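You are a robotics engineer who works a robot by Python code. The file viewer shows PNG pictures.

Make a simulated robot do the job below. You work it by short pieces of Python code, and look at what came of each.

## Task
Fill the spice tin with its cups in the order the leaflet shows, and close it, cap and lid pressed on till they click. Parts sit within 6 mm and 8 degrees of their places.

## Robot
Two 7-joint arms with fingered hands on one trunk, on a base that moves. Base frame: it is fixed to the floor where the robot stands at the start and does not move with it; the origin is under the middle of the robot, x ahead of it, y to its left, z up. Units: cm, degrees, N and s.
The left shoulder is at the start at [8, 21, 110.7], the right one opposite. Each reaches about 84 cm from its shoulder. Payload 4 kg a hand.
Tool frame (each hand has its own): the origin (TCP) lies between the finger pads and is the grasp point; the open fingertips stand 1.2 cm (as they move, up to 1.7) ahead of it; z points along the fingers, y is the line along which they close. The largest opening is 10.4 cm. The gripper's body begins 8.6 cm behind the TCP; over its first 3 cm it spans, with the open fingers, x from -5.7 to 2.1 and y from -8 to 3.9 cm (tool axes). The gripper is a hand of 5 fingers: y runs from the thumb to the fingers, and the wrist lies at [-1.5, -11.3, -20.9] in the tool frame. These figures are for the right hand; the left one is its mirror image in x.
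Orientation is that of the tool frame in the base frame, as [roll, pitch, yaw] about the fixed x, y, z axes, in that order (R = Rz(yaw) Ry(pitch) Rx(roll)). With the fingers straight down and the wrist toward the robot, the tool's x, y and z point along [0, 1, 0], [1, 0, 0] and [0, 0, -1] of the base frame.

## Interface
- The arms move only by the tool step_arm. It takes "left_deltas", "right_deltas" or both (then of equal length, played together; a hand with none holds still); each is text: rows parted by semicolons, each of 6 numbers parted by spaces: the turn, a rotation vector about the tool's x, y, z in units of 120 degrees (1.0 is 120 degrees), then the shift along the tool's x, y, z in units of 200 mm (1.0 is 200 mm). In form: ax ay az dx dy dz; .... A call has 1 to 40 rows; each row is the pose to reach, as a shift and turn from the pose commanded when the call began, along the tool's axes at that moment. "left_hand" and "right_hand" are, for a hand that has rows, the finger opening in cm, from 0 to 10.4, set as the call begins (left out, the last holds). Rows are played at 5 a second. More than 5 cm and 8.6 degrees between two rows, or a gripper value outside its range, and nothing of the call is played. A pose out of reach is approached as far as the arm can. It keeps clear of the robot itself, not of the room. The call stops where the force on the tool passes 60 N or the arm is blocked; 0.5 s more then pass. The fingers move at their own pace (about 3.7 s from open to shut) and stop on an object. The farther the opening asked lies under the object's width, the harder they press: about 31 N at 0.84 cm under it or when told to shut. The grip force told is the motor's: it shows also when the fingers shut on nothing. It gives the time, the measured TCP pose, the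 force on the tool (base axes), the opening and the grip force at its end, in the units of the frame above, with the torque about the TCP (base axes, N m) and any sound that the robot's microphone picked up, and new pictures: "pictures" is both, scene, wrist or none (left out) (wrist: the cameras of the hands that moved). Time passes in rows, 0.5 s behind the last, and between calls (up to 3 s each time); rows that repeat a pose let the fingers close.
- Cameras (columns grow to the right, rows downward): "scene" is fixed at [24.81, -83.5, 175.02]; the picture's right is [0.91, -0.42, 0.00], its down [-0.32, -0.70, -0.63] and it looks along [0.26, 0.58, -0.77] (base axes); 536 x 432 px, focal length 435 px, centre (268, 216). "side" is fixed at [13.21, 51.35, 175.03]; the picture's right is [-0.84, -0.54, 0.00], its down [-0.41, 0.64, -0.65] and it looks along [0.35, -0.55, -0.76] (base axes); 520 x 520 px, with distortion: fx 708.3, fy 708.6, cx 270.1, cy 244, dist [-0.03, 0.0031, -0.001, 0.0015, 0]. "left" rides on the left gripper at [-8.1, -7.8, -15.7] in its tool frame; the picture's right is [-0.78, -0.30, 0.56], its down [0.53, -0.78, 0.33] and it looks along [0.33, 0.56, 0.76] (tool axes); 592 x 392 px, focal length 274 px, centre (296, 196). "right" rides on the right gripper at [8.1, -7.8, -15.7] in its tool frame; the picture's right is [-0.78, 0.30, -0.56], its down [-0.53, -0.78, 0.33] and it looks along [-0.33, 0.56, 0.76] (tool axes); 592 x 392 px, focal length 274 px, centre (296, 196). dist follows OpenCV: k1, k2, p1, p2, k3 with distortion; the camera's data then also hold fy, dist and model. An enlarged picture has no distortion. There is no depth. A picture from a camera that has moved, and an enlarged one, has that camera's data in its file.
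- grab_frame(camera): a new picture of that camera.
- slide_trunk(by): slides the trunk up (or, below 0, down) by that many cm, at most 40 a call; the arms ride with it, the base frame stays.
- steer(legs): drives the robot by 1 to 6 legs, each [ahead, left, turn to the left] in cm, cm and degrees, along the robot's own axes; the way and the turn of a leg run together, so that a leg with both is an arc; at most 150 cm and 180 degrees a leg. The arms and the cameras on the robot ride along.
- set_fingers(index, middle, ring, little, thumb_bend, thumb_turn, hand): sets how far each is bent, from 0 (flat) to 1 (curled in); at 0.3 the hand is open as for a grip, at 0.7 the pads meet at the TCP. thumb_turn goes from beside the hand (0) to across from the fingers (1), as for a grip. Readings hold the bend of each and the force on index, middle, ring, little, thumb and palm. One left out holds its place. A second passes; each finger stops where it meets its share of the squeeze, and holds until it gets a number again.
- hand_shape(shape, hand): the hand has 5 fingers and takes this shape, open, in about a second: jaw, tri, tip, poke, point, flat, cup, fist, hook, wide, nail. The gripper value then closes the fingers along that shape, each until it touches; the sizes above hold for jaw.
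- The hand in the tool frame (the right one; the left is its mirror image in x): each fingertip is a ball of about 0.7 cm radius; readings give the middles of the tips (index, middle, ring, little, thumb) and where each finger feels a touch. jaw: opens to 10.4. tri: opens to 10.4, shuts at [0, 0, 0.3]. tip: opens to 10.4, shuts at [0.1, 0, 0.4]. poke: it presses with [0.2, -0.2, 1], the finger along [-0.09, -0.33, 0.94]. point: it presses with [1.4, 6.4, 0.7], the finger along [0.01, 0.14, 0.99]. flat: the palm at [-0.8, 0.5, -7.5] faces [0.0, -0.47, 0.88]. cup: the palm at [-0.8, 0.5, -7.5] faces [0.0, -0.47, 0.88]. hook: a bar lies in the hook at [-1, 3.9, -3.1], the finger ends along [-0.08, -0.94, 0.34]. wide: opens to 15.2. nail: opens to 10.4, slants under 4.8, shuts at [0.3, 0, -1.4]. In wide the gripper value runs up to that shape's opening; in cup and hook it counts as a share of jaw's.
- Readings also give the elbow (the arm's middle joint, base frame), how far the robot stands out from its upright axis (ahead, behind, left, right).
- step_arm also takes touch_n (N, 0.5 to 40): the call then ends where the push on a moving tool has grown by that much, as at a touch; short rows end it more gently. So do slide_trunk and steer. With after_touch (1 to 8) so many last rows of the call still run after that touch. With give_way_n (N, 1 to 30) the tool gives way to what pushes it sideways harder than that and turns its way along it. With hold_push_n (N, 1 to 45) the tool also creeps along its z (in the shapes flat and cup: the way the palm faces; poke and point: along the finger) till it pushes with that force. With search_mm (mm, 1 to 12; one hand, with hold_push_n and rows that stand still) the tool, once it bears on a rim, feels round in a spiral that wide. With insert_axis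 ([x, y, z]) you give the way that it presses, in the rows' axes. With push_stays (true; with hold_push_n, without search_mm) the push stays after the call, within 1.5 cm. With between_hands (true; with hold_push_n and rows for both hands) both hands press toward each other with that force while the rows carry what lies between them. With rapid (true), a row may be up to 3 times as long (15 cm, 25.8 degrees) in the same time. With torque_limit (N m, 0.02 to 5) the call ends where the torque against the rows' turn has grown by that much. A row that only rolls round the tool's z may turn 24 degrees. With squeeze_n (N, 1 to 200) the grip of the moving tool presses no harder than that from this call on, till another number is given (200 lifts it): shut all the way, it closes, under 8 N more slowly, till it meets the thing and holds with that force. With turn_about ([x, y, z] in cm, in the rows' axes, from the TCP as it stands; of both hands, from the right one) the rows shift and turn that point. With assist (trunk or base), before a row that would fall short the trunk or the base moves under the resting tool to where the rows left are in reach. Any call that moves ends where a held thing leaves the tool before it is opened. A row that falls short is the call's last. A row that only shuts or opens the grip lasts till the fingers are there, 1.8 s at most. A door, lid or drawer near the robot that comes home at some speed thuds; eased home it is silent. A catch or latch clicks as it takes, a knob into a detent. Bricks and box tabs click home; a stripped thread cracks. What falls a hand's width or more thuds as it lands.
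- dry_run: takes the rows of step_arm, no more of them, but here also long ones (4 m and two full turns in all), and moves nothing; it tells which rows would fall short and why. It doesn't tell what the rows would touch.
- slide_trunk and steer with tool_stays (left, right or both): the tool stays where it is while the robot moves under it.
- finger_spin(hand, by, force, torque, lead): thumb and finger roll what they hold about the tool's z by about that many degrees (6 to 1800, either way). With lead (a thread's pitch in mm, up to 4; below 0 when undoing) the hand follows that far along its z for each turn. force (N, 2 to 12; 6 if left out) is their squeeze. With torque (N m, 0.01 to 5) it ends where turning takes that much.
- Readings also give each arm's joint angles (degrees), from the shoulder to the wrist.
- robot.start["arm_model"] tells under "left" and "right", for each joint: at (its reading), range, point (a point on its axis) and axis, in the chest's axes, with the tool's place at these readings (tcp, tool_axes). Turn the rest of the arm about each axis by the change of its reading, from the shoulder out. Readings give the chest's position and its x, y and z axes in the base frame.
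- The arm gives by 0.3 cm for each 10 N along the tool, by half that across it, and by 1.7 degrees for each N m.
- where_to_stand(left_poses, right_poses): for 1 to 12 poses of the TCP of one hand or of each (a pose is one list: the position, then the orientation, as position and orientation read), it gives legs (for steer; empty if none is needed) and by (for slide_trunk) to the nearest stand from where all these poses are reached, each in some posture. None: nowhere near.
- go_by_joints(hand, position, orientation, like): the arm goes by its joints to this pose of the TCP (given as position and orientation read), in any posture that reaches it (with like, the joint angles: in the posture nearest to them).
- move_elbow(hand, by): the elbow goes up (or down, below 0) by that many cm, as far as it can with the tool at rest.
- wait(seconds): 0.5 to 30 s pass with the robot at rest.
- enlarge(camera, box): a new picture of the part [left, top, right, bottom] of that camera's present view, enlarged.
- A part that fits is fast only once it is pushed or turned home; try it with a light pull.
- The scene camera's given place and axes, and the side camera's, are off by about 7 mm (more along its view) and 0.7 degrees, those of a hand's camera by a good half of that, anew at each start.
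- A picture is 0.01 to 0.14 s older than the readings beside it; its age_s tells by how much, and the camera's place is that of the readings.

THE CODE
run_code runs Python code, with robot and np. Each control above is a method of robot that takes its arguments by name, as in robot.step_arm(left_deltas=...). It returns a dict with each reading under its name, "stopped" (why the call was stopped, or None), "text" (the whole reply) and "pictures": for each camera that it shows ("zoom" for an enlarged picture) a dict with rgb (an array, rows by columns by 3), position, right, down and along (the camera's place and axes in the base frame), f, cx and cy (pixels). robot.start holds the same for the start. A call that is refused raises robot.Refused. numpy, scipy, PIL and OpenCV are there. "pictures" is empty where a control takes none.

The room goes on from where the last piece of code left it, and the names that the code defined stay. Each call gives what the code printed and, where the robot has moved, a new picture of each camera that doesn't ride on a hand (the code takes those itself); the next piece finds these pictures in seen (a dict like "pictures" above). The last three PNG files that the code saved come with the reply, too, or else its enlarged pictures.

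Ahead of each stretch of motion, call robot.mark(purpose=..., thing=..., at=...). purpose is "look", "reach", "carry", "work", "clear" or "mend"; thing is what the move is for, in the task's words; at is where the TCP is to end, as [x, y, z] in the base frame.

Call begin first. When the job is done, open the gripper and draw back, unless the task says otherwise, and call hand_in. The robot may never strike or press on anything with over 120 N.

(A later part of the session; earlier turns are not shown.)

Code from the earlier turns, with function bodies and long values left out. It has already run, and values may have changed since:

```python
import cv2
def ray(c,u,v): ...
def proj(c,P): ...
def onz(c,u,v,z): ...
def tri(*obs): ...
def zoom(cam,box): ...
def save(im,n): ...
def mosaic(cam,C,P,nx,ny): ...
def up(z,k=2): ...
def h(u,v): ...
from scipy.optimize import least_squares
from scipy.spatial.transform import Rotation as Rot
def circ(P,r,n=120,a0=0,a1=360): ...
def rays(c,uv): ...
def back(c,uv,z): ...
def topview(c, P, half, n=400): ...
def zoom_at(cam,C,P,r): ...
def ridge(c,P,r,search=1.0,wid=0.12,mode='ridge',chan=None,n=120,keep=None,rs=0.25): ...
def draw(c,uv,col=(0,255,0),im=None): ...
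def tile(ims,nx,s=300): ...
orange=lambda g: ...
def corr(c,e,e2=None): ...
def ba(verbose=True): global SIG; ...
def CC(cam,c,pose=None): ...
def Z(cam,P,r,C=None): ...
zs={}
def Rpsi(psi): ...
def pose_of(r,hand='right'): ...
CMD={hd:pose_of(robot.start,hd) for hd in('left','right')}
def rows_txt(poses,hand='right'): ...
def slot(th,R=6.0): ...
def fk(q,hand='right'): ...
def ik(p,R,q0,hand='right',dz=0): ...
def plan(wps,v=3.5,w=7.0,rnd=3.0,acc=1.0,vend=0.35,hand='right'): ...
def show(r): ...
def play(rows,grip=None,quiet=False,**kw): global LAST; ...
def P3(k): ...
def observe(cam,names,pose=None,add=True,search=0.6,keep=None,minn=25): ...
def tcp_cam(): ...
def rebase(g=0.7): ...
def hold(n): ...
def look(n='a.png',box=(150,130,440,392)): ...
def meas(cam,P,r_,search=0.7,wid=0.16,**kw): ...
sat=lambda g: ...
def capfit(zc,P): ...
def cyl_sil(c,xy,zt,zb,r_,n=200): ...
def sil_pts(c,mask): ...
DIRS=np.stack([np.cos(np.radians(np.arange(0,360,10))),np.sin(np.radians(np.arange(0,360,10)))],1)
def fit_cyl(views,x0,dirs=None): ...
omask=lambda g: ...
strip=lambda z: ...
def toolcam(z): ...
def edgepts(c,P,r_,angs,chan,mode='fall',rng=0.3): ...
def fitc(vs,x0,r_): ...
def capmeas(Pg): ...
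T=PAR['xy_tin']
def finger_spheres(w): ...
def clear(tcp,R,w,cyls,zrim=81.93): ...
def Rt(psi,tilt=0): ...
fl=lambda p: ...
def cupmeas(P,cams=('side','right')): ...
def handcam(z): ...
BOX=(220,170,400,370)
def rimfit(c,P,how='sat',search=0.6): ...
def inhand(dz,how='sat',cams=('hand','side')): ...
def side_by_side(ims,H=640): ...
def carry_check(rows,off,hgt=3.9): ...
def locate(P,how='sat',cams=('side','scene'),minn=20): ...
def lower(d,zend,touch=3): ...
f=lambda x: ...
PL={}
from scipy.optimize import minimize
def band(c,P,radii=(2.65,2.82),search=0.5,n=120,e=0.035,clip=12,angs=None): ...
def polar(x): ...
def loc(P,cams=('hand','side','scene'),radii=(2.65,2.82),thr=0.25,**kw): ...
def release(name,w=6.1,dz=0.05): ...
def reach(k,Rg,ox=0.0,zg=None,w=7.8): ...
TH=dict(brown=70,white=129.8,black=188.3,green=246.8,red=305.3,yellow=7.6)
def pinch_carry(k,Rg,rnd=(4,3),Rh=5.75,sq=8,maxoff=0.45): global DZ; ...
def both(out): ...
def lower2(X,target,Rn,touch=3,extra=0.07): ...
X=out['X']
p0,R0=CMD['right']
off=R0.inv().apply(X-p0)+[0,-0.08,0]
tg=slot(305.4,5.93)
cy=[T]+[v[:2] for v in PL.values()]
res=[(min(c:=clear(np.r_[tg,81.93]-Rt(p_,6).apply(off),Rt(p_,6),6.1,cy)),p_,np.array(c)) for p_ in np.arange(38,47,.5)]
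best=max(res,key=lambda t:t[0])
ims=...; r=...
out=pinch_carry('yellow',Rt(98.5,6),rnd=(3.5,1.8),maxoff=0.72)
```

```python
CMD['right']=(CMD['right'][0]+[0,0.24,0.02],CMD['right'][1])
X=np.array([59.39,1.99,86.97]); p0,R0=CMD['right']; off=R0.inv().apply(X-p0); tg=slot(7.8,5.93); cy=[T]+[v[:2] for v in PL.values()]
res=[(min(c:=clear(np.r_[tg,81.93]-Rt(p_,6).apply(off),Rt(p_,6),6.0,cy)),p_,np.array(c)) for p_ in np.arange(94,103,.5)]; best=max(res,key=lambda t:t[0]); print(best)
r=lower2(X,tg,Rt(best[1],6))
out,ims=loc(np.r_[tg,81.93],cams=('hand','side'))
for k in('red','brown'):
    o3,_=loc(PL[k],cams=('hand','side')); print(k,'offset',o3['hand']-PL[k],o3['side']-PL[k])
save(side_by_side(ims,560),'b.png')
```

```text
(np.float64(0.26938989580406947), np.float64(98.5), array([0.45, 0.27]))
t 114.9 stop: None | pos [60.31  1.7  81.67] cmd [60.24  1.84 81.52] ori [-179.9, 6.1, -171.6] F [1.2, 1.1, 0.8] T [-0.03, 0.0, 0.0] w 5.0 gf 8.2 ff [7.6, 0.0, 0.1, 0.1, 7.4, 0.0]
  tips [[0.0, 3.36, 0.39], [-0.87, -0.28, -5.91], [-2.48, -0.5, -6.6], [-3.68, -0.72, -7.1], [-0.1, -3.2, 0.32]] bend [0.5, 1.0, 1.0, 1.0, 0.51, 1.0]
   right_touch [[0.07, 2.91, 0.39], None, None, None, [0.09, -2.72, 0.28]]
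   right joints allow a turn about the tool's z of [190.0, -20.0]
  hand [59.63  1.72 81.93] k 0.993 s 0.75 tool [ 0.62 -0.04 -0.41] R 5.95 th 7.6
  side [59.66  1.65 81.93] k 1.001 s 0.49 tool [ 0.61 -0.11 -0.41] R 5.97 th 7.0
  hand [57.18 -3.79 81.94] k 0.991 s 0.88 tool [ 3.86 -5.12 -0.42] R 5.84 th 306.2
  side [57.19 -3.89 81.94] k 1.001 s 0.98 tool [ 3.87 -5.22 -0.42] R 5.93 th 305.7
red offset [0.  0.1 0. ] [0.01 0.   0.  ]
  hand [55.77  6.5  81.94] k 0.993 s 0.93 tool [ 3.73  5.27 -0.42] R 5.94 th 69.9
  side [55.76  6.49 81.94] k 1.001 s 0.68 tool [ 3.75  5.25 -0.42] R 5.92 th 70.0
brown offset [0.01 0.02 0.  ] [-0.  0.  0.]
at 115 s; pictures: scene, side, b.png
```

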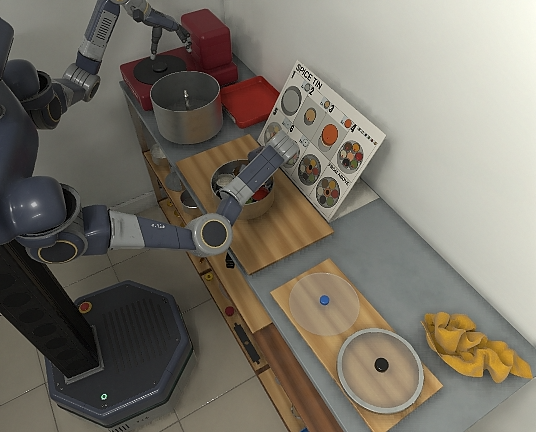

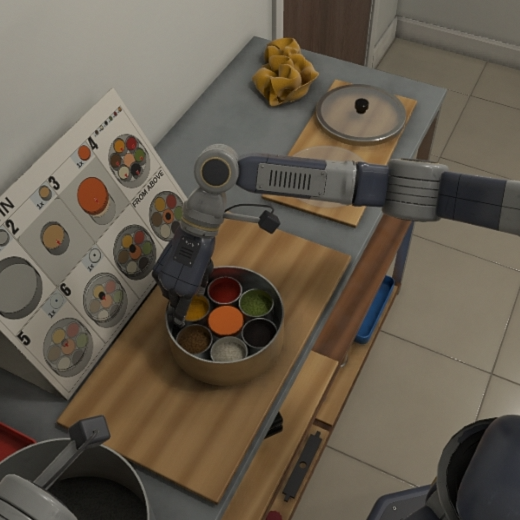

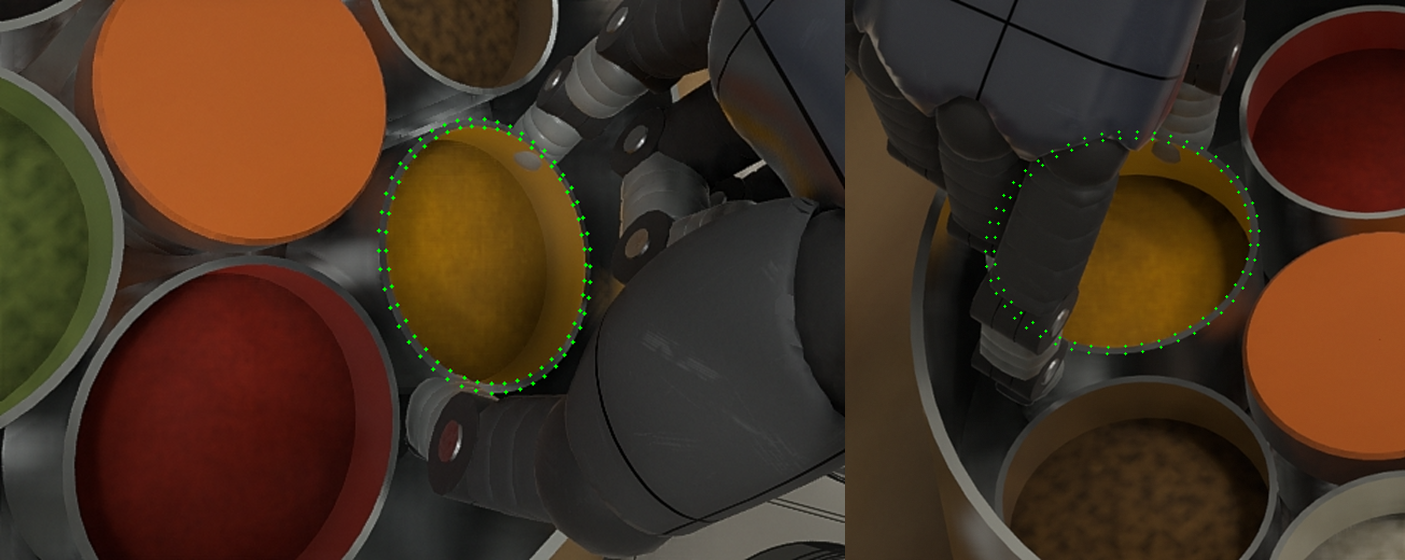

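```python
r=release('yellow spice cup',w=6.0,dz=0.06)
bmask=lambda g:(g[...,2].astype(float)>1.15*g[...,0])
kz={}
for k,P in(('blue',[58.25,-40.7,78.6]),('knob',[61.2,-60.8,80.3])):
    for cam in('scene','side'): kz[k,cam]=CC(cam,Z(cam,np.array(P),4))
def knobfit(views,x0):
    def f(x):
        res=[]
        for c,pts in views:
            sc=((np.r_[x[:3]]-c['position'])@c['along'])/c['f']; rr=0.28
            uv=np.vstack([proj(c,circ([x[0],x[1],x[2]-rr+rr*np.sin(a)],x[3]-rr+rr*np.cos(a),100)) for a in np.linspace(0,np.pi/2,5)]+[proj(c,circ([x[0],x[1],x[2]-x[4]],x[3],100)),proj(c,circ([x[0],x[1],x[2]-x[5]],x[6],100))])
            res.append(((uv@DIRS.T).max(0)-(pts@DIRS.T).max(0)-0.3)*sc)
        return np.concatenate(res)
    s=least_squares(f,x0,loss='soft_l1',f_scale=0.02); return s.x,s.fun.std()
blur=lambda c:cv2.GaussianBlur(c['rgb'],(3,3),0)
BK,e=knobfit([(kz['blue',c],sil_pts(None,bmask(blur(kz['blue',c])))) for c in('scene','side')],[58.25,-40.7,79.2,1.2,1.0,2.0,.85]); print('blue',BK,e)
KK,e=knobfit([(kz['knob',c],sil_pts(None,(blur(kz['knob',c]).max(-1)<72)&(np.arange(kz['knob',c]['rgb'].shape[0])[:,None]>90))) for c in('scene','side')],[61.2,-60.8,81,1.5,1.3,2.6,1.05]); print('knob',KK,e)
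o1,i1=loc([BK[0],BK[1],BK[2]-BK[5]],cams=('side','scene'),radii=(8.6,),clip=6,thr=0.1,search=0.3)
o2,i2=loc([KK[0],KK[1],KK[2]-KK[5]],cams=('side','scene'),radii=(8.6,),clip=8,thr=0.1,search=0.3)
save(side_by_side(i1,700),'a.png'); save(side_by_side(i2,700),'b.png')
```

```text
t 116.2 stop: None | pos [60.26  1.63 81.56] cmd [60.24  1.84 81.46] ori [-179.9, 6.0, -171.6] F [-0.2, 0.1, 0.5] T [0.06, 0.02, -0.01] w 6.06 gf 0.1 ff [0.0, 0.0, 0.0, 0.1, 0.0, 0.1]
  tips [[0.05, 3.72, 0.35], [-0.88, -0.41, -5.01], [-2.47, -0.72, -6.01], [-3.54, -0.8, -6.46], [0.03, -3.84, 0.25]] bend [0.46, 0.95, 0.98, 0.98, 0.47, 1.0]
   right joints allow a turn about the tool's z of [190.0, -20.0]
blue [ 59.29 -40.48  78.95   1.28   0.28   1.29   0.21] 0.9427845554319401
knob [ 61.26 -60.71  81.02   1.47   1.31   2.39   1.05] 0.016386912349554892
  side [ 58.9  -40.21  77.65] k 1.002 s 0.24 tool [  7.54 -41.4    3.81] R 41.46 th 277.2
  scene [ 59.06 -40.54  77.65] k 1.000 s 0.20 tool [  7.44 -41.75   3.81] R 41.81 th 277.3
  both [ 59.08 -40.45  77.41] 0.061 R 41.72 th 277.4
  side [ 61.26 -60.73  78.63] k 0.995 s 0.59 tool [  8.24 -62.03   2.83] R 62.11 th 277.0
  scene [ 61.25 -60.68  78.63] k 0.995 s 0.90 tool [  8.24 -61.99   2.83] R 62.06 th 277.0
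  both [ 61.24 -60.69  78.66] 0.002 R 62.07 th 276.9
at 116 s; pictures: scene, side, a.png, b.png
```

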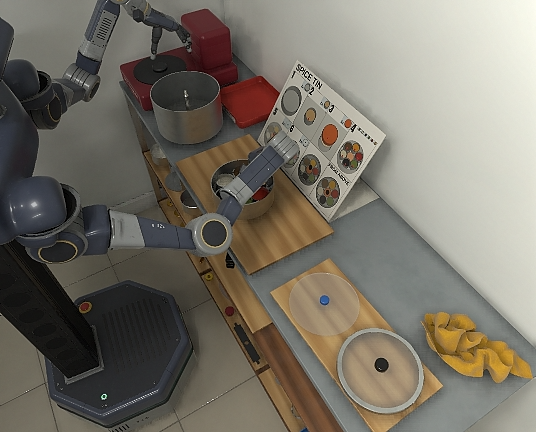

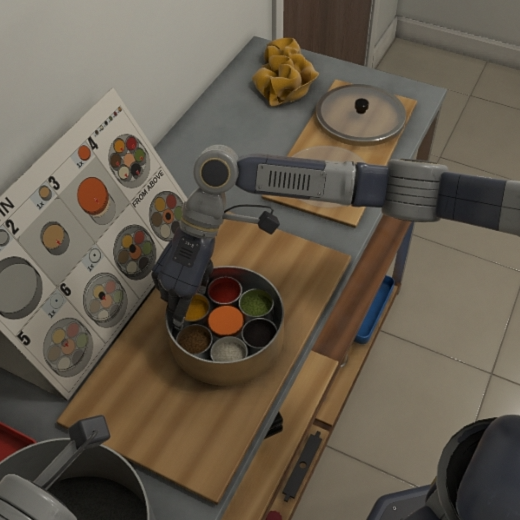

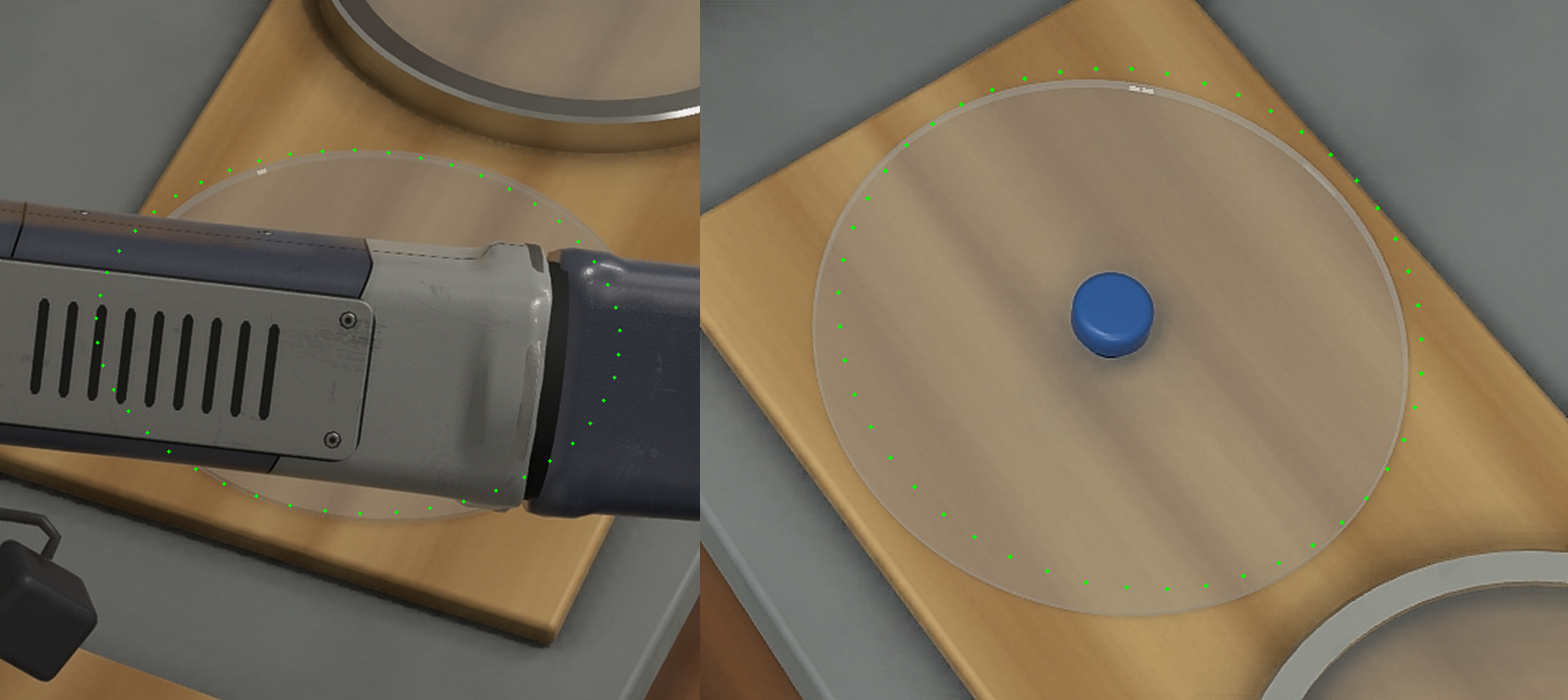

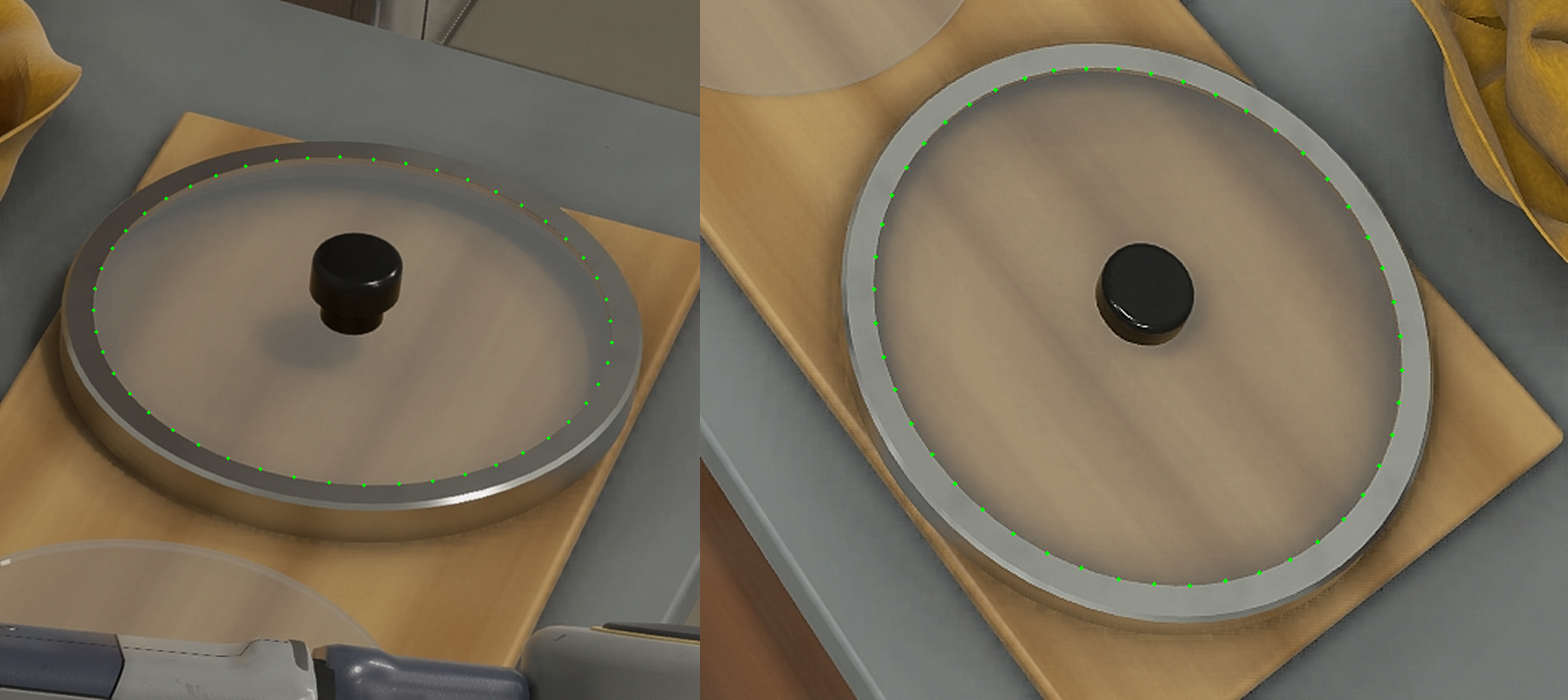

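```python
BK,e=knobfit([(CC(c,zs['blue',c]),sil_pts(None,bmask(blur(zs['blue',c])))) for c in('scene','side')],[58.25,-40.7,79.2,1.2,1.0,2.0,.85]); print('blue',BK,e)
o1,i1=loc([BK[0],BK[1],BK[2]-BK[5]],cams=('scene',),radii=(8.75,),clip=6,thr=0.1,search=0.3)
save(side_by_side(i1,700),'a.png')
assert e<0.04
p0,R0=CMD['right']; Rg=Rpsi(25); goal=np.r_[BK[:2],BK[2]-0.3]-Rg.apply([0,-0.08,0])
robot.mark(purpose='reach',thing='inner cover (blue knob)',at=fl(goal))
rows=plan([([p0[0],p0[1],88.3],R0),([goal[0],goal[1],88.3],Rg),(goal+[0,0,2.8],Rg)],v=3.4,w=8,rnd=[2.6,10],vend=0.6)
t=robot.dry_run(right_deltas=rows_txt(rows+[(goal,Rg)]))['text']; assert t.startswith('every row'),t
r=play(rows); rebase(0)
zh=handcam(zoom('right',BOX)); pts=sil_pts(None,bmask(blur(zh))&(zh['rgb'][...,2].astype(float)>1.6*zh['rgb'][...,0]))
def knobxy(c,pts,K,dirs=None):
    D=DIRS if dirs is None else DIRS[dirs]
    def f(x):
        rr=0.28; uv=np.vstack([proj(c,circ([x[0],x[1],K[2]-rr+rr*np.sin(a)],K[3]-rr+rr*np.cos(a),100)) for a in np.linspace(0,np.pi/2,5)]+[proj(c,circ([x[0],x[1],K[2]-K[4]],K[3],100)),proj(c,circ([x[0],x[1],K[2]-K[5]],K[6],100))])
        return (uv@D.T).max(0)-(pts@D.T).max(0)
    s=least_squares(f,K[:2],loss='soft_l1'); return s.x,s.fun.std()
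xy,e=knobxy(zh,pts,BK); print(xy,xy-BK[:2],e); save(cv2.resize(draw(zh,pts),None,fx=2,fy=2),'b.png')
ims=[]
for k in TH:
    o_,i_=loc(PL.get(k,np.r_[slot(7.2,5.96),81.93]),cams=('side','scene'),search=0.3); PL[k]=o_.get('X',o_['side'])
save(up(Z('side',np.r_[T,82],11.5)),'c.png')
```

```text
blue [ 58.31 -40.7   79.15   1.18   0.94   1.69   0.84] 0.010672007861821839
  scene [ 58.27 -40.73  77.47] k 1.006 s 0.88 tool [  8.24 -41.81   4.  ] R 41.90 th 276.2
t 120.6 stop: None | pos [ 58.48 -40.86  81.62] cmd [ 58.38 -40.67  81.65] ori [179.8, -0.1, 115.4] F [0.0, -0.6, -0.3] T [0.0, 0.01, 0.03] w 6.03 gf 0.0 ff [0.0, 0.0, 0.0, 0.0, 0.0, 0.0]
  tips [[0.05, 3.72, 0.35], [-0.86, -0.29, -4.66], [-2.44, -0.81, -5.52], [-3.58, -0.79, -6.2], [0.03, -3.84, 0.25]] bend [0.46, 0.93, 0.95, 0.96, 0.46, 1.0]
   right joints allow a turn about the tool's z of [160.0, -50.0]
reading [ 58.48 -40.86  81.62] by cam [ 58.29 -41.09  81.58] cmd [ 58.38 -40.67  81.65]
[ 58.23 -40.63] [-0.08  0.08] 0.7060398433671714
  side [55.75  6.48 81.94] k 1.001 s 0.82 tool [43.85 17.54 -0.29] R 5.91 th 70.0
  scene [55.77  6.48 81.94] k 1.001 s 0.96 tool [43.84 17.56 -0.29] R 5.92 th 69.9
  both [55.76  6.48 81.94] 0.007 R 5.92 th 70.0
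  side [49.91  5.5  81.94] k 1.002 s 0.62 tool [45.42 11.83 -0.29] R 5.96 th 129.9
  scene [49.91  5.5  81.94] k 1.004 s 0.65 tool [45.43 11.83 -0.29] R 5.96 th 129.9
  both [49.91  5.5  81.94] 0.0 R 5.96 th 129.9
  side [47.83  0.09 81.94] k 0.999 s 0.82 tool [41.4   7.66 -0.29] R 5.96 th 188.1
  scene [47.82  0.08 81.94] k 0.997 s 0.75 tool [41.4   7.65 -0.29] R 5.97 th 188.1
  both [47.83  0.09 81.94] 0.006 R 5.97 th 188.1
  side [51.43 -4.5  81.95] k 1.003 s 0.95 tool [35.72  8.98 -0.3 ] R 5.89 th 246.9
  scene [51.44 -4.51 81.95] k 0.999 s 0.60 tool [35.71  8.99 -0.3 ] R 5.90 th 247.1
  both [51.44 -4.5  81.95] 0.006 R 5.90 th 247.0
  side [57.19 -3.89 81.94] k 1.001 s 0.99 tool [33.84 14.46 -0.29] R 5.93 th 305.7
  scene [57.18 -3.87 81.94] k 0.997 s 0.72 tool [33.86 14.46 -0.29] R 5.91 th 305.7
  both [57.18 -3.88 81.95] 0.005 R 5.91 th 305.6
  side [59.67  1.65 81.93] k 1.002 s 0.99 tool [37.81 19.05 -0.28] R 5.98 th 7.0
  scene [59.67  1.67 81.93] k 0.999 s 0.94 tool [37.83 19.06 -0.28] R 5.98 th 7.2
  both [59.66  1.66 81.95] 0.002 R 5.97 th 7.1
at 121 s; pictures: scene, side, a.png, b.png, c.png
```

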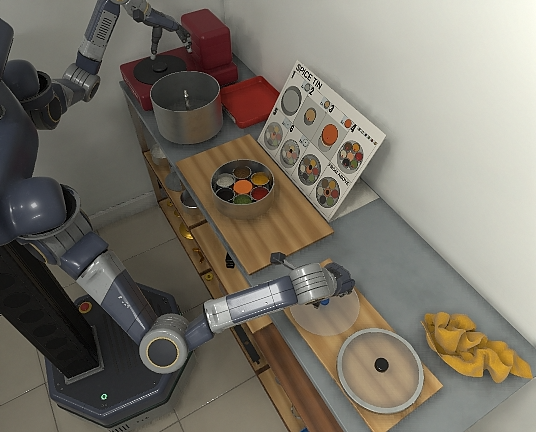

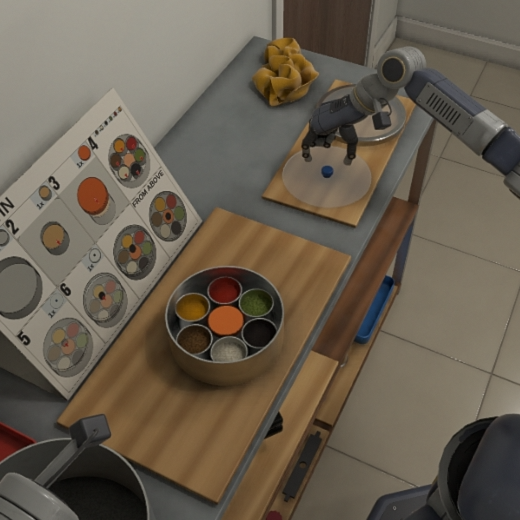

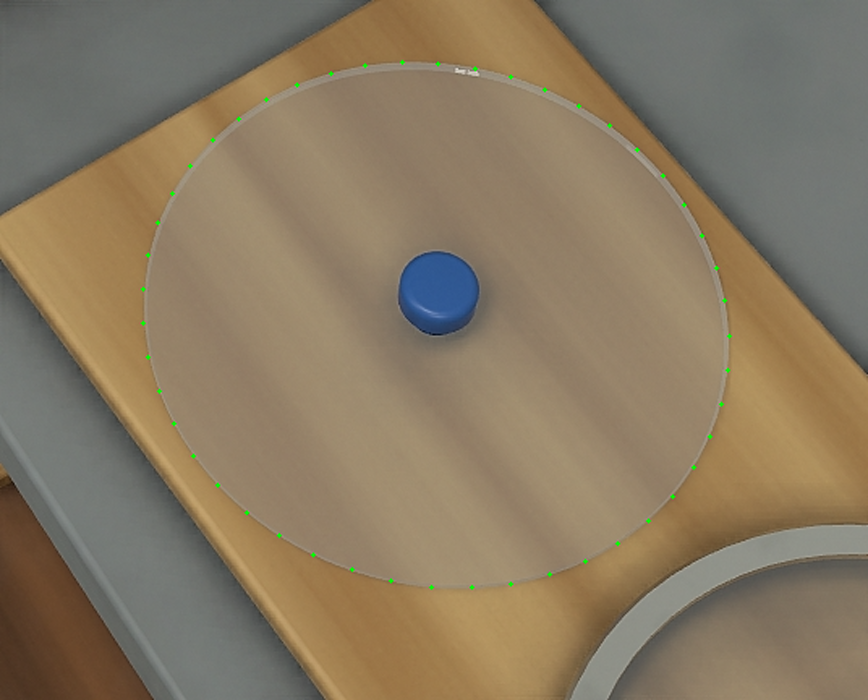

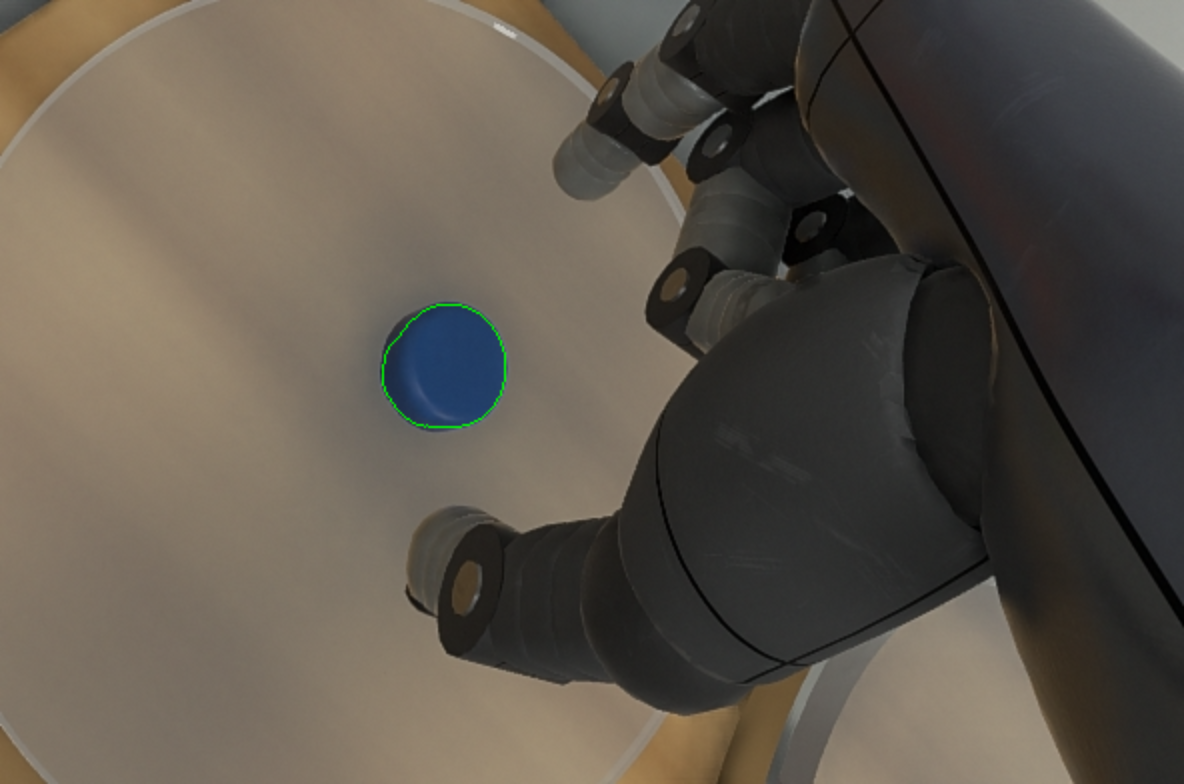

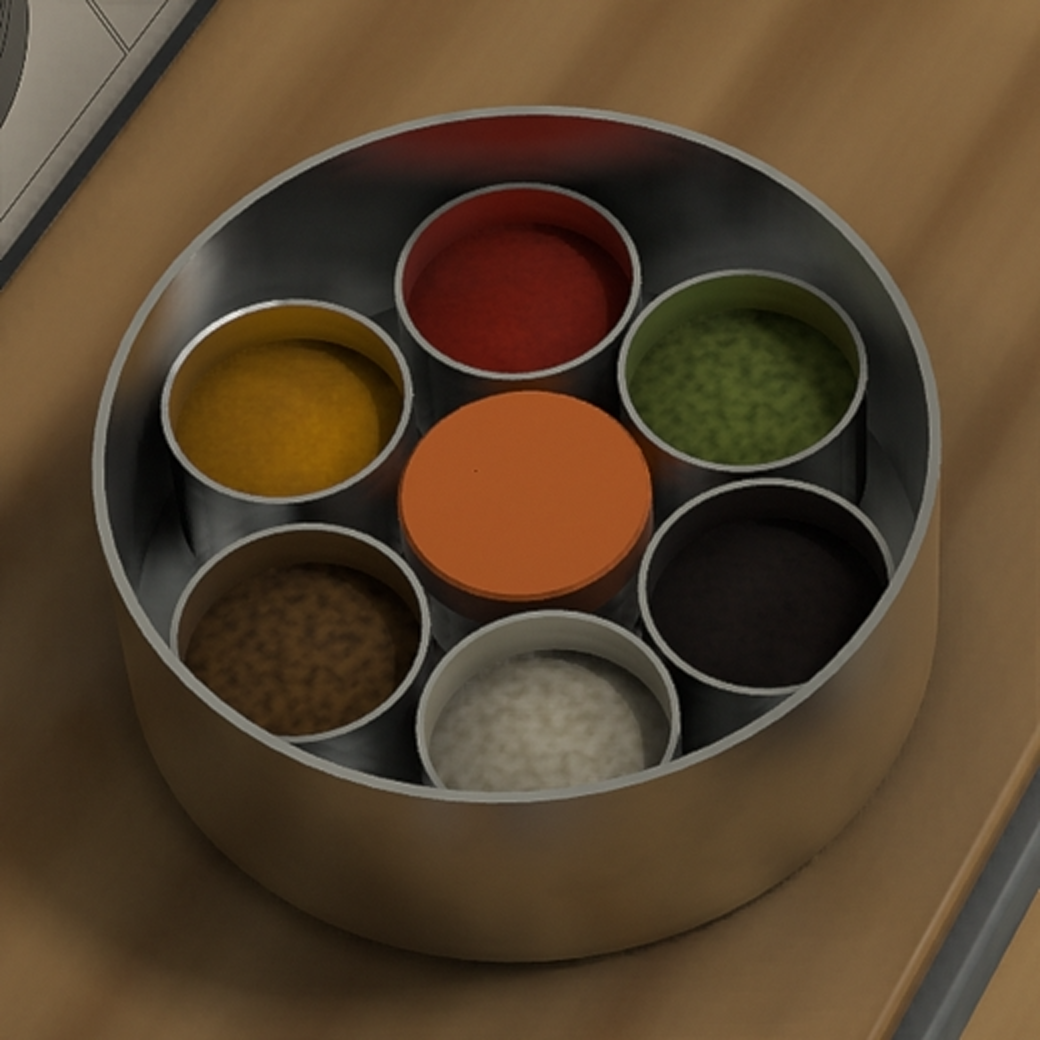

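```python
views=[]
for c in('scene','side'):
    z_=Z(c,np.r_[T,81.5],4.5); views.append(CC(c,z_))
ua=edgepts(views[1],np.r_[T,81.8],2.82,np.arange(225,395,4),orange); ub=edgepts(views[0],np.r_[T,81.8],2.82,np.arange(-10,150,4),orange)
print('cap',fitc([(views[1],ua,0,2.82),(views[0],ub,0,2.82)],np.r_[T,81.8],2.82),T)
o_,_=loc(np.r_[T,84.12],cams=('side','scene'),radii=(9.04,9.24),search=0.2)
goal=np.r_[xy,78.9]-Rg.apply([0,-0.06,0])
r=play(plan([(goal,Rg)],v=1.0),grip=3.6)
bm2=lambda g:(g[...,2].astype(float)>1.4*g[...,0])
zh=handcam(zoom('right',(270,200,370,310))); pts=sil_pts(None,bm2(blur(zh))); xy2,e=knobxy(zh,pts,BK); print(xy2,e,Rg.inv().apply(np.r_[xy2,78.9]-goal))
save(cv2.resize(draw(zh,pts),None,fx=2,fy=2),'a.png'); save(up(Z('side',goal,4.5)),'b.png')
```

```text
cap (array([53.75,  0.83, 81.73]), np.float64(0.005349489000832097)) [53.73  0.92]
  side [53.75  0.9  84.12] k 1.000 s 0.74 tool [39.64 13.37 -2.47] R 0.03 th 307.9
  scene [53.72  0.93 84.12] k 0.999 s 0.72 tool [39.68 13.35 -2.47] R 0.02 th 158.6
  both [53.73  0.92 84.14] 0.015 R 0.01 th 213.8
t 121.9 stop: None | pos [ 58.42 -40.86  78.89] cmd [ 58.28 -40.6   78.9 ] ori [179.9, 0.0, 115.2] F [0.9, 0.7, -0.8] T [0.02, 0.0, -0.01] w 3.61 gf 0.0 ff [0.1, 0.1, 0.0, 0.0, 0.0, 0.0]
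  tips [[0.04, 2.27, 0.35], [-0.92, -0.43, -4.78], [-2.44, -0.81, -5.52], [-3.65, -0.77, -6.21], [0.03, -2.63, 0.29]] bend [0.57, 0.93, 0.95, 0.96, 0.55, 1.0]
   right joints allow a turn about the tool's z of [160.0, -50.0]
[ 58.23 -40.62] 1.0246130193493657 [ 0.01 -0.05 -0.  ]
at 122 s; pictures: scene, side, a.png, b.png
```

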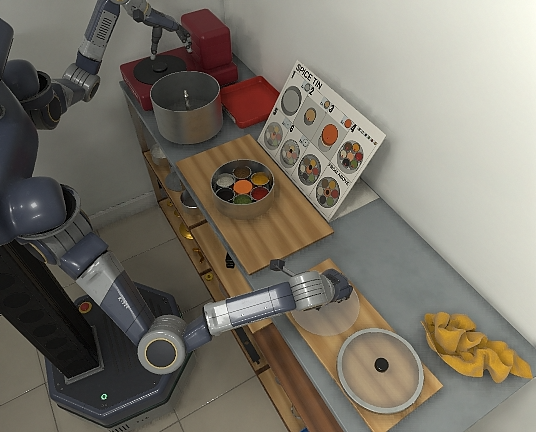

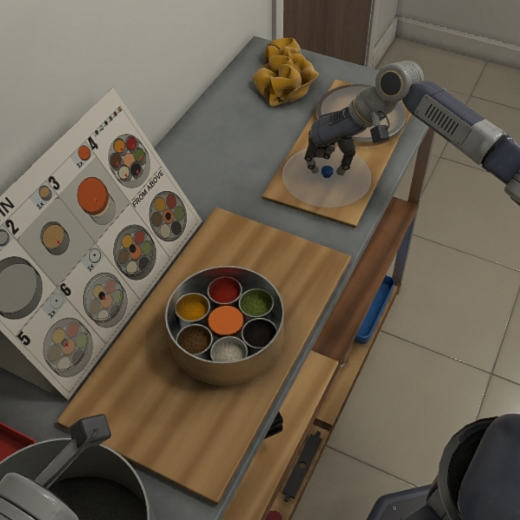

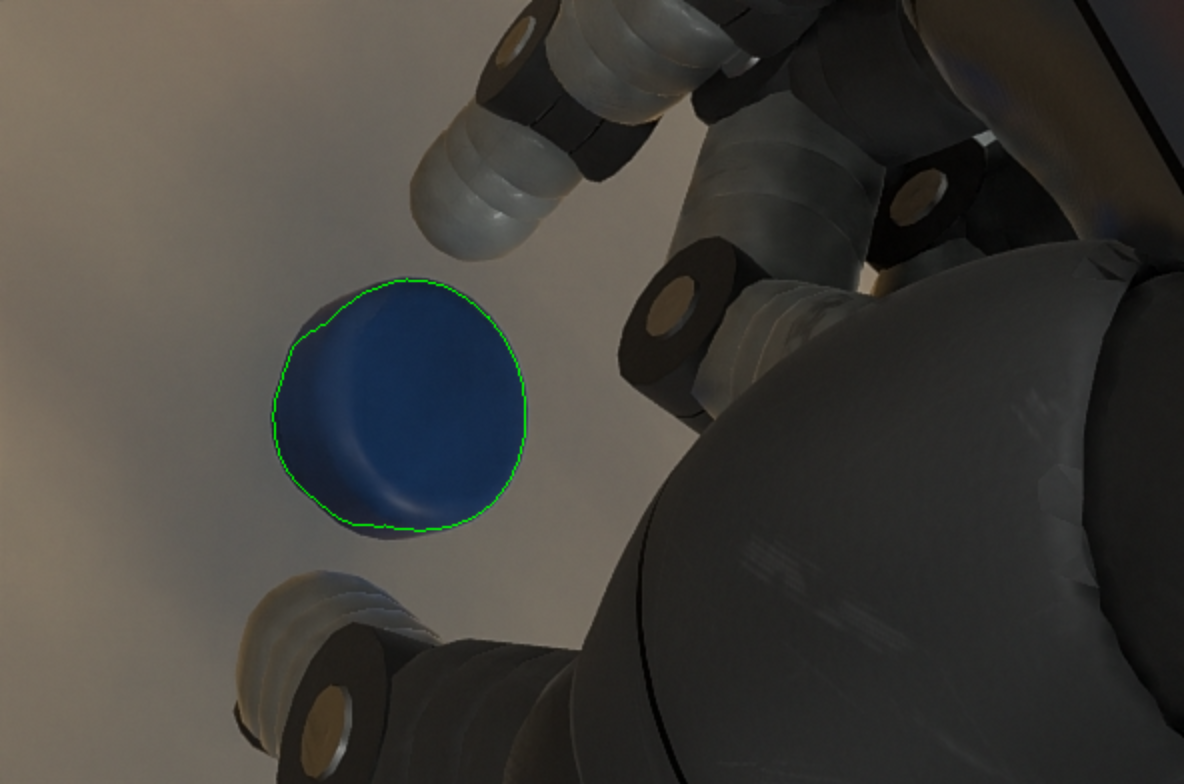

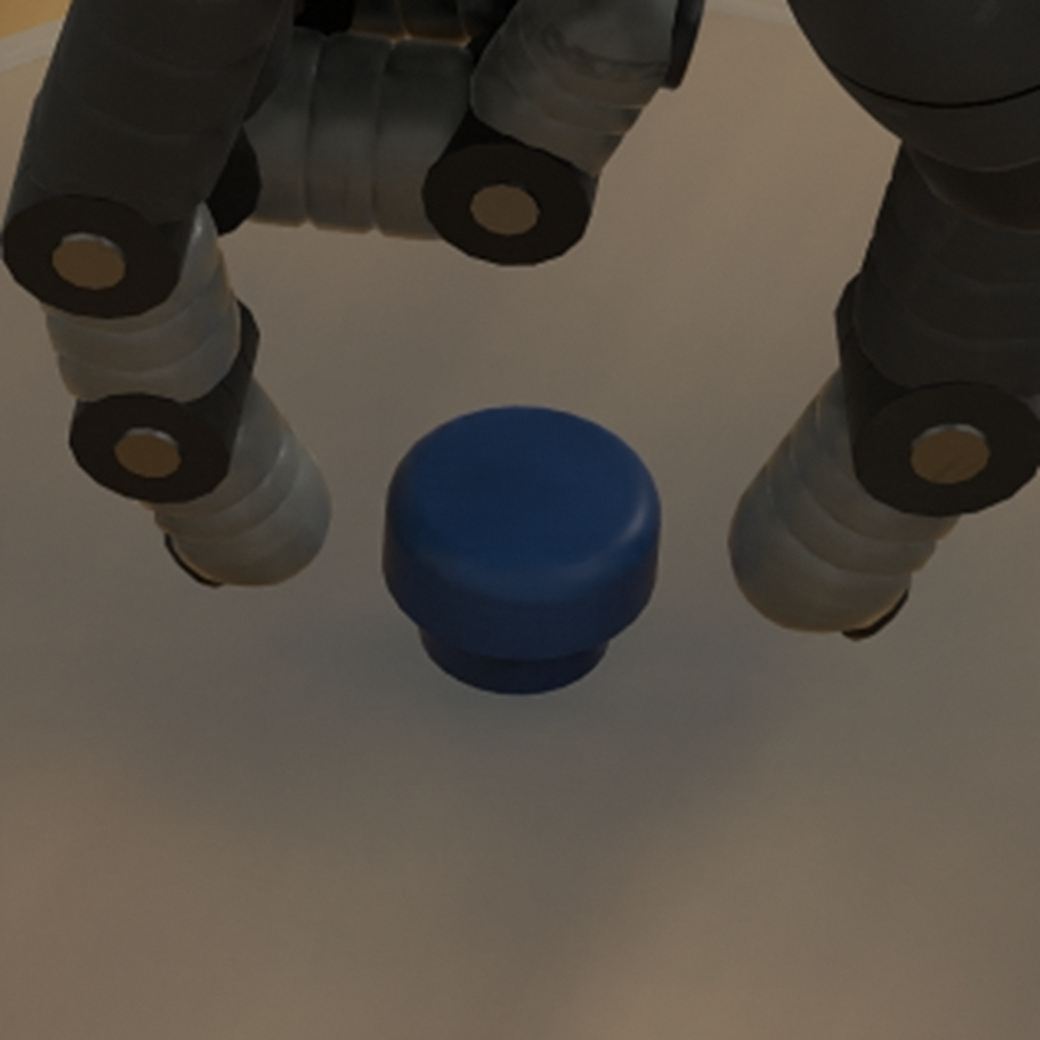

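```python
r=play(hold(1),grip=0,squeeze_n=13)
assert 1.3<r['right_grip_width']<2.5
CMD['right']=(CMD['right'][0]+[0.07,-0.1,0],CMD['right'][1])
p0,R0=CMD['right']; o1,i1=loc([BK[0],BK[1],77.46],cams=('side','scene'),radii=(8.8,),clip=6,thr=0.3,search=0.4)
zk0=zoom('right',(150,130,440,392))
off=R0.inv().apply(o1['side']-p0); print(off)
Rg=Rpsi(25); goal=np.r_[T,85.3]-Rg.apply(off)
robot.mark(purpose='carry',thing='inner cover',at=fl(goal-[0,0,3.05]))
r=play(plan([([p0[0],p0[1],89],R0),([goal[0],goal[1],89],Rg),(goal,Rg)],v=3.0,acc=0.8,rnd=[8,5]))
o1,i1=loc(np.r_[T,85.3],cams=('side','scene'),radii=(8.8,),clip=6,thr=0.2,search=0.5); rebase(0)
zk1=zoom('right',(150,130,440,392)); save(np.hstack([zk0['rgb'],zk1['rgb']]),'a.png'); save(side_by_side(i1,700),'b.png')
```

```text
t 123.4 stop: None | pos [ 58.43 -40.87  78.89] cmd [ 58.28 -40.6   78.9 ] ori [179.9, 0.0, 115.2] F [0.2, -1.1, 0.0] T [-0.03, -0.03, -0.01] w 2.04 gf 13.3 ff [11.5, 0.0, 0.0, 0.0, 11.4, 0.0]
  tips [[0.12, 1.63, 0.44], [-0.82, -0.28, -5.19], [-2.47, -0.7, -5.96], [-3.5, -0.78, -6.49], [-0.03, -1.54, 0.27]] bend [0.63, 0.96, 0.98, 0.99, 0.63, 1.0]
   left_mean force [-0.15, -0.03, 0.1]
   right_mean force [0.08, -0.13, 0.0]
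   right_touch [[-0.02, 1.26, 0.32], None, None, None, [0.03, -1.02, 0.37]]
   right joints allow a turn about the tool's z of [160.0, -50.0]
  side [ 58.36 -40.56  77.46] k 1.002 s 0.65 tool [0.12 0.07 1.44] R 41.74 th 276.4
  scene [ 58.35 -40.71  77.46] k 1.000 s 0.61 tool [-0.    0.    1.44] R 41.89 th 276.3
  both [ 58.4  -40.66  77.36] 0.009 R 41.84 th 276.4
[0.12 0.07 1.44]
t 127.9 stop: None | pos [53.96  0.67 86.82] cmd [53.72  0.78 86.74] ori [-180.0, 0.0, 115.2] F [-0.3, -0.6, -1.2] T [0.01, -0.03, 0.01] w 2.02 gf 13.7 ff [11.4, 0.0, 0.1, 0.0, 11.2, 0.0]
  tips [[0.12, 1.63, 0.44], [-0.8, -0.25, -5.93], [-2.49, -0.49, -6.48], [-3.74, -0.69, -6.98], [-0.02, -1.44, 0.18]] bend [0.63, 1.0, 1.0, 1.0, 0.63, 1.0]
   right_touch [[-0.01, 1.24, 0.46], None, None, None, [-0.12, -0.99, 0.34]]
   right joints allow a turn about the tool's z of [130.0, -130.0]
  side [53.81  0.78 85.3 ] k 0.995 s 0.67 tool [-0.04  0.08  1.44] R 0.16 th 297.8
  scene [53.89  0.45 85.3 ] k 0.983 s 0.62 tool [-0.38  0.01  1.44] R 0.50 th 288.1
reading [53.96  0.67 86.82] by cam [53.73  0.71 86.77] cmd [53.72  0.78 86.74]
at 128 s; pictures: scene, side, a.png, b.png
```

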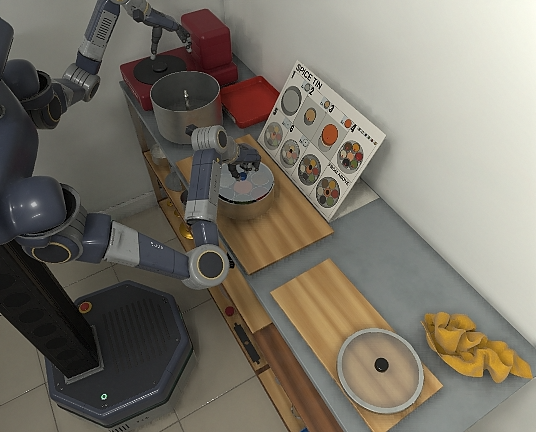

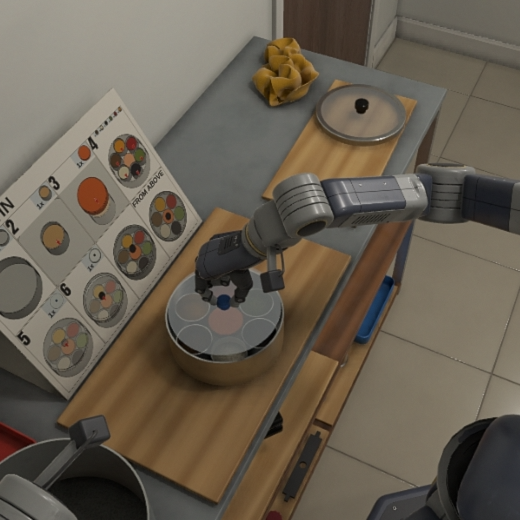

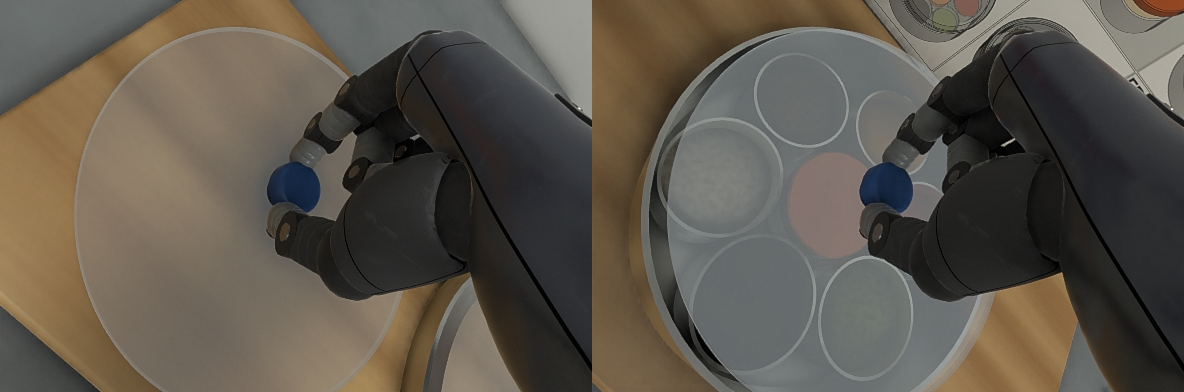

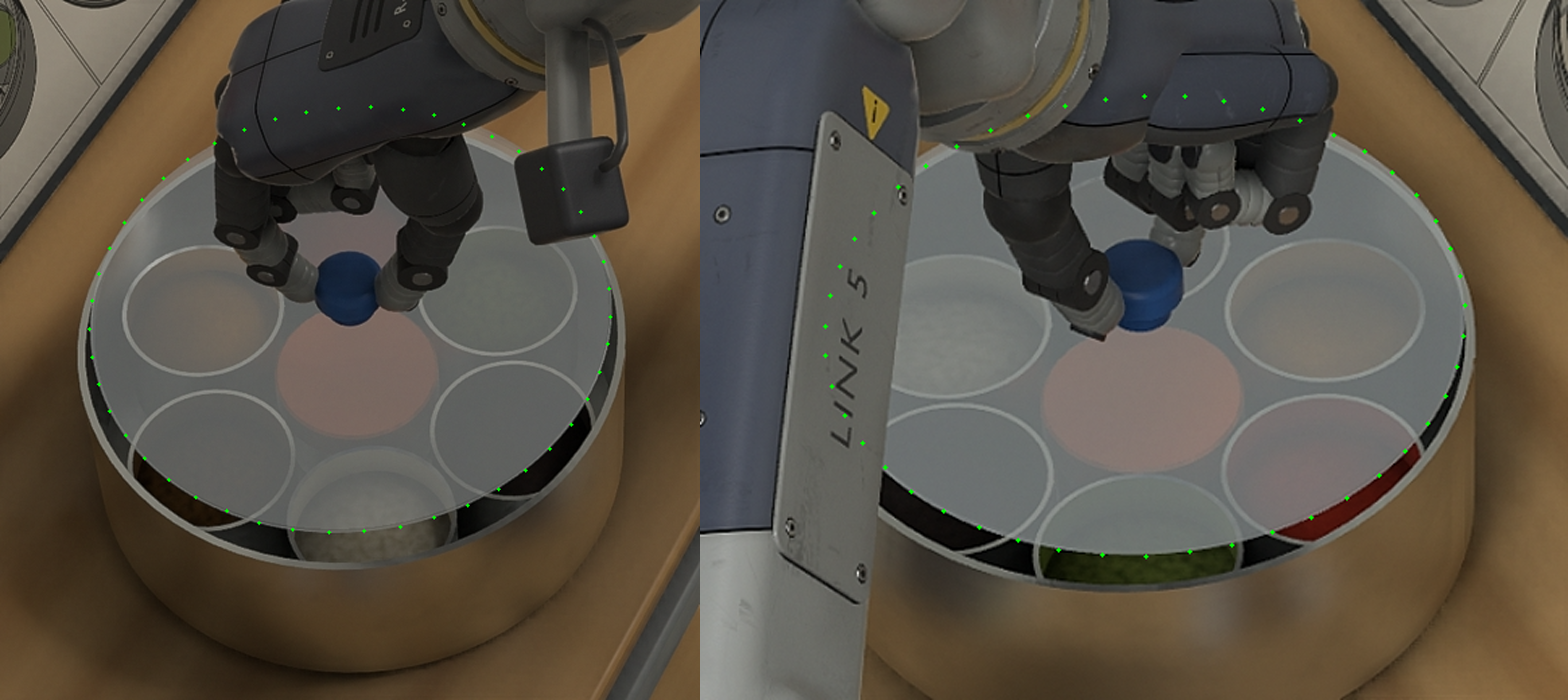

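```python
def disc_pts(x,r_,dz,t):
    R=Rot.from_rotvec(np.radians([x[3],x[4],0])); U=R.apply(np.stack([np.cos(t),np.sin(t),0*t],-1)); n=R.apply([0,0,1])
    return x[:3]+r_*U+np.asarray(dz)[...,None]*n,U
def fit_disc(cams,x0,rings,e=0.05,clip=8,starts=6,handshift=None):
    labs=[cv2.cvtColor(cv2.GaussianBlur(c['rgb'],(0,0),0.8).astype(np.float32)/255,cv2.COLOR_RGB2Lab) for c in cams]
    t=np.linspace(0,2*np.pi,240,endpoint=False)
    def ringpts(c,x,ring):
        r_,dfar,dnear=ring; v=c['position'][:2]-x[:2]; near=(np.cos(t)*v[0]+np.sin(t)*v[1])>r_
        return disc_pts(x,r_,np.where(near,dnear,dfar),t)
    def sc(x,e):
        s=0
        for c,lab in zip(cams,labs):
            for ring in rings:
                Q,U=ringpts(c,x,ring); ab=[]
                for sg in(-1,1):
                    uv=proj(c,Q+sg*e*U).astype(np.float32); ab.append(cv2.remap(lab,uv[None,:,0],uv[None,:,1],cv2.INTER_LINEAR,borderMode=cv2.BORDER_CONSTANT)[0])
                s+=np.tanh(np.linalg.norm(ab[0]-ab[1],axis=1)/clip).mean()
        return -s
    rs=np.random.RandomState(0); sols=[]; st=np.array([.1,.1,.1,1,1])
    for i in range(starts):
        x=np.array(x0,float)+(rs.randn(5)*st if i else 0)
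        for ee in(2.5*e,e): o=minimize(sc,x,args=(ee,),method='Nelder-Mead',options=dict(initial_simplex=x+np.vstack([np.zeros(5),np.diag(st*ee/0.12)]),xatol=3e-3,fatol=1e-4,maxfev=600)); x=o.x
        sols.append((o.fun,x))
    sols.sort(key=lambda a:a[0])
    for f_,x in sols[:4]: print('  ',round(f_,3),x)
    x=sols[0][1]; ims=[]
    for c in cams:
        im=up(c)
        for ring in rings:
            for u,v in proj(c,ringpts(c,x,ring)[0][::3])*2+.5: cv2.circle(im,(int(round(u)),int(round(v))),2,(0,255,0),-1)
        ims.append(im)
    return x,ims
cams=[CC(c,Z(c,np.r_[T,84.8],10.5)) for c in('side','scene')]
zh=handcam(zoom('right',(140,120,440,392)))
Pc,k,s,_=band(zh,PL['white'],search=0.4); Pc2,k2,s2,_=band(zh,PL['green'],search=0.4); dh=((Pc-PL['white'])+(Pc2-PL['green']))/2; print(Pc-PL['white'],Pc2-PL['green'],k,k2)
zh['position']=zh['position']-dh
XC,ims=fit_disc(cams+[zh],[53.8,0.7,85.3,0,0],[(8.8,0,-0.25)]); save(side_by_side(ims[:2],700),'a.png'); save(ims[2],'b.png'); print(XC[:2]-T)
```

```text
[-0.12  0.11  0.  ] [-0.13  0.1   0.  ] 1.0016426876345321 0.9993655336975126
   -1.8 [53.88  0.69 85.33 -0.42  1.75]
   -1.8 [53.88  0.68 85.33 -0.46  1.78]
   -1.799 [53.89  0.68 85.31 -0.55  1.67]
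   -1.799 [53.89  0.68 85.32 -0.52  1.76]
[ 0.14 -0.24]
at 128 s; pictures: a.png, b.png
```

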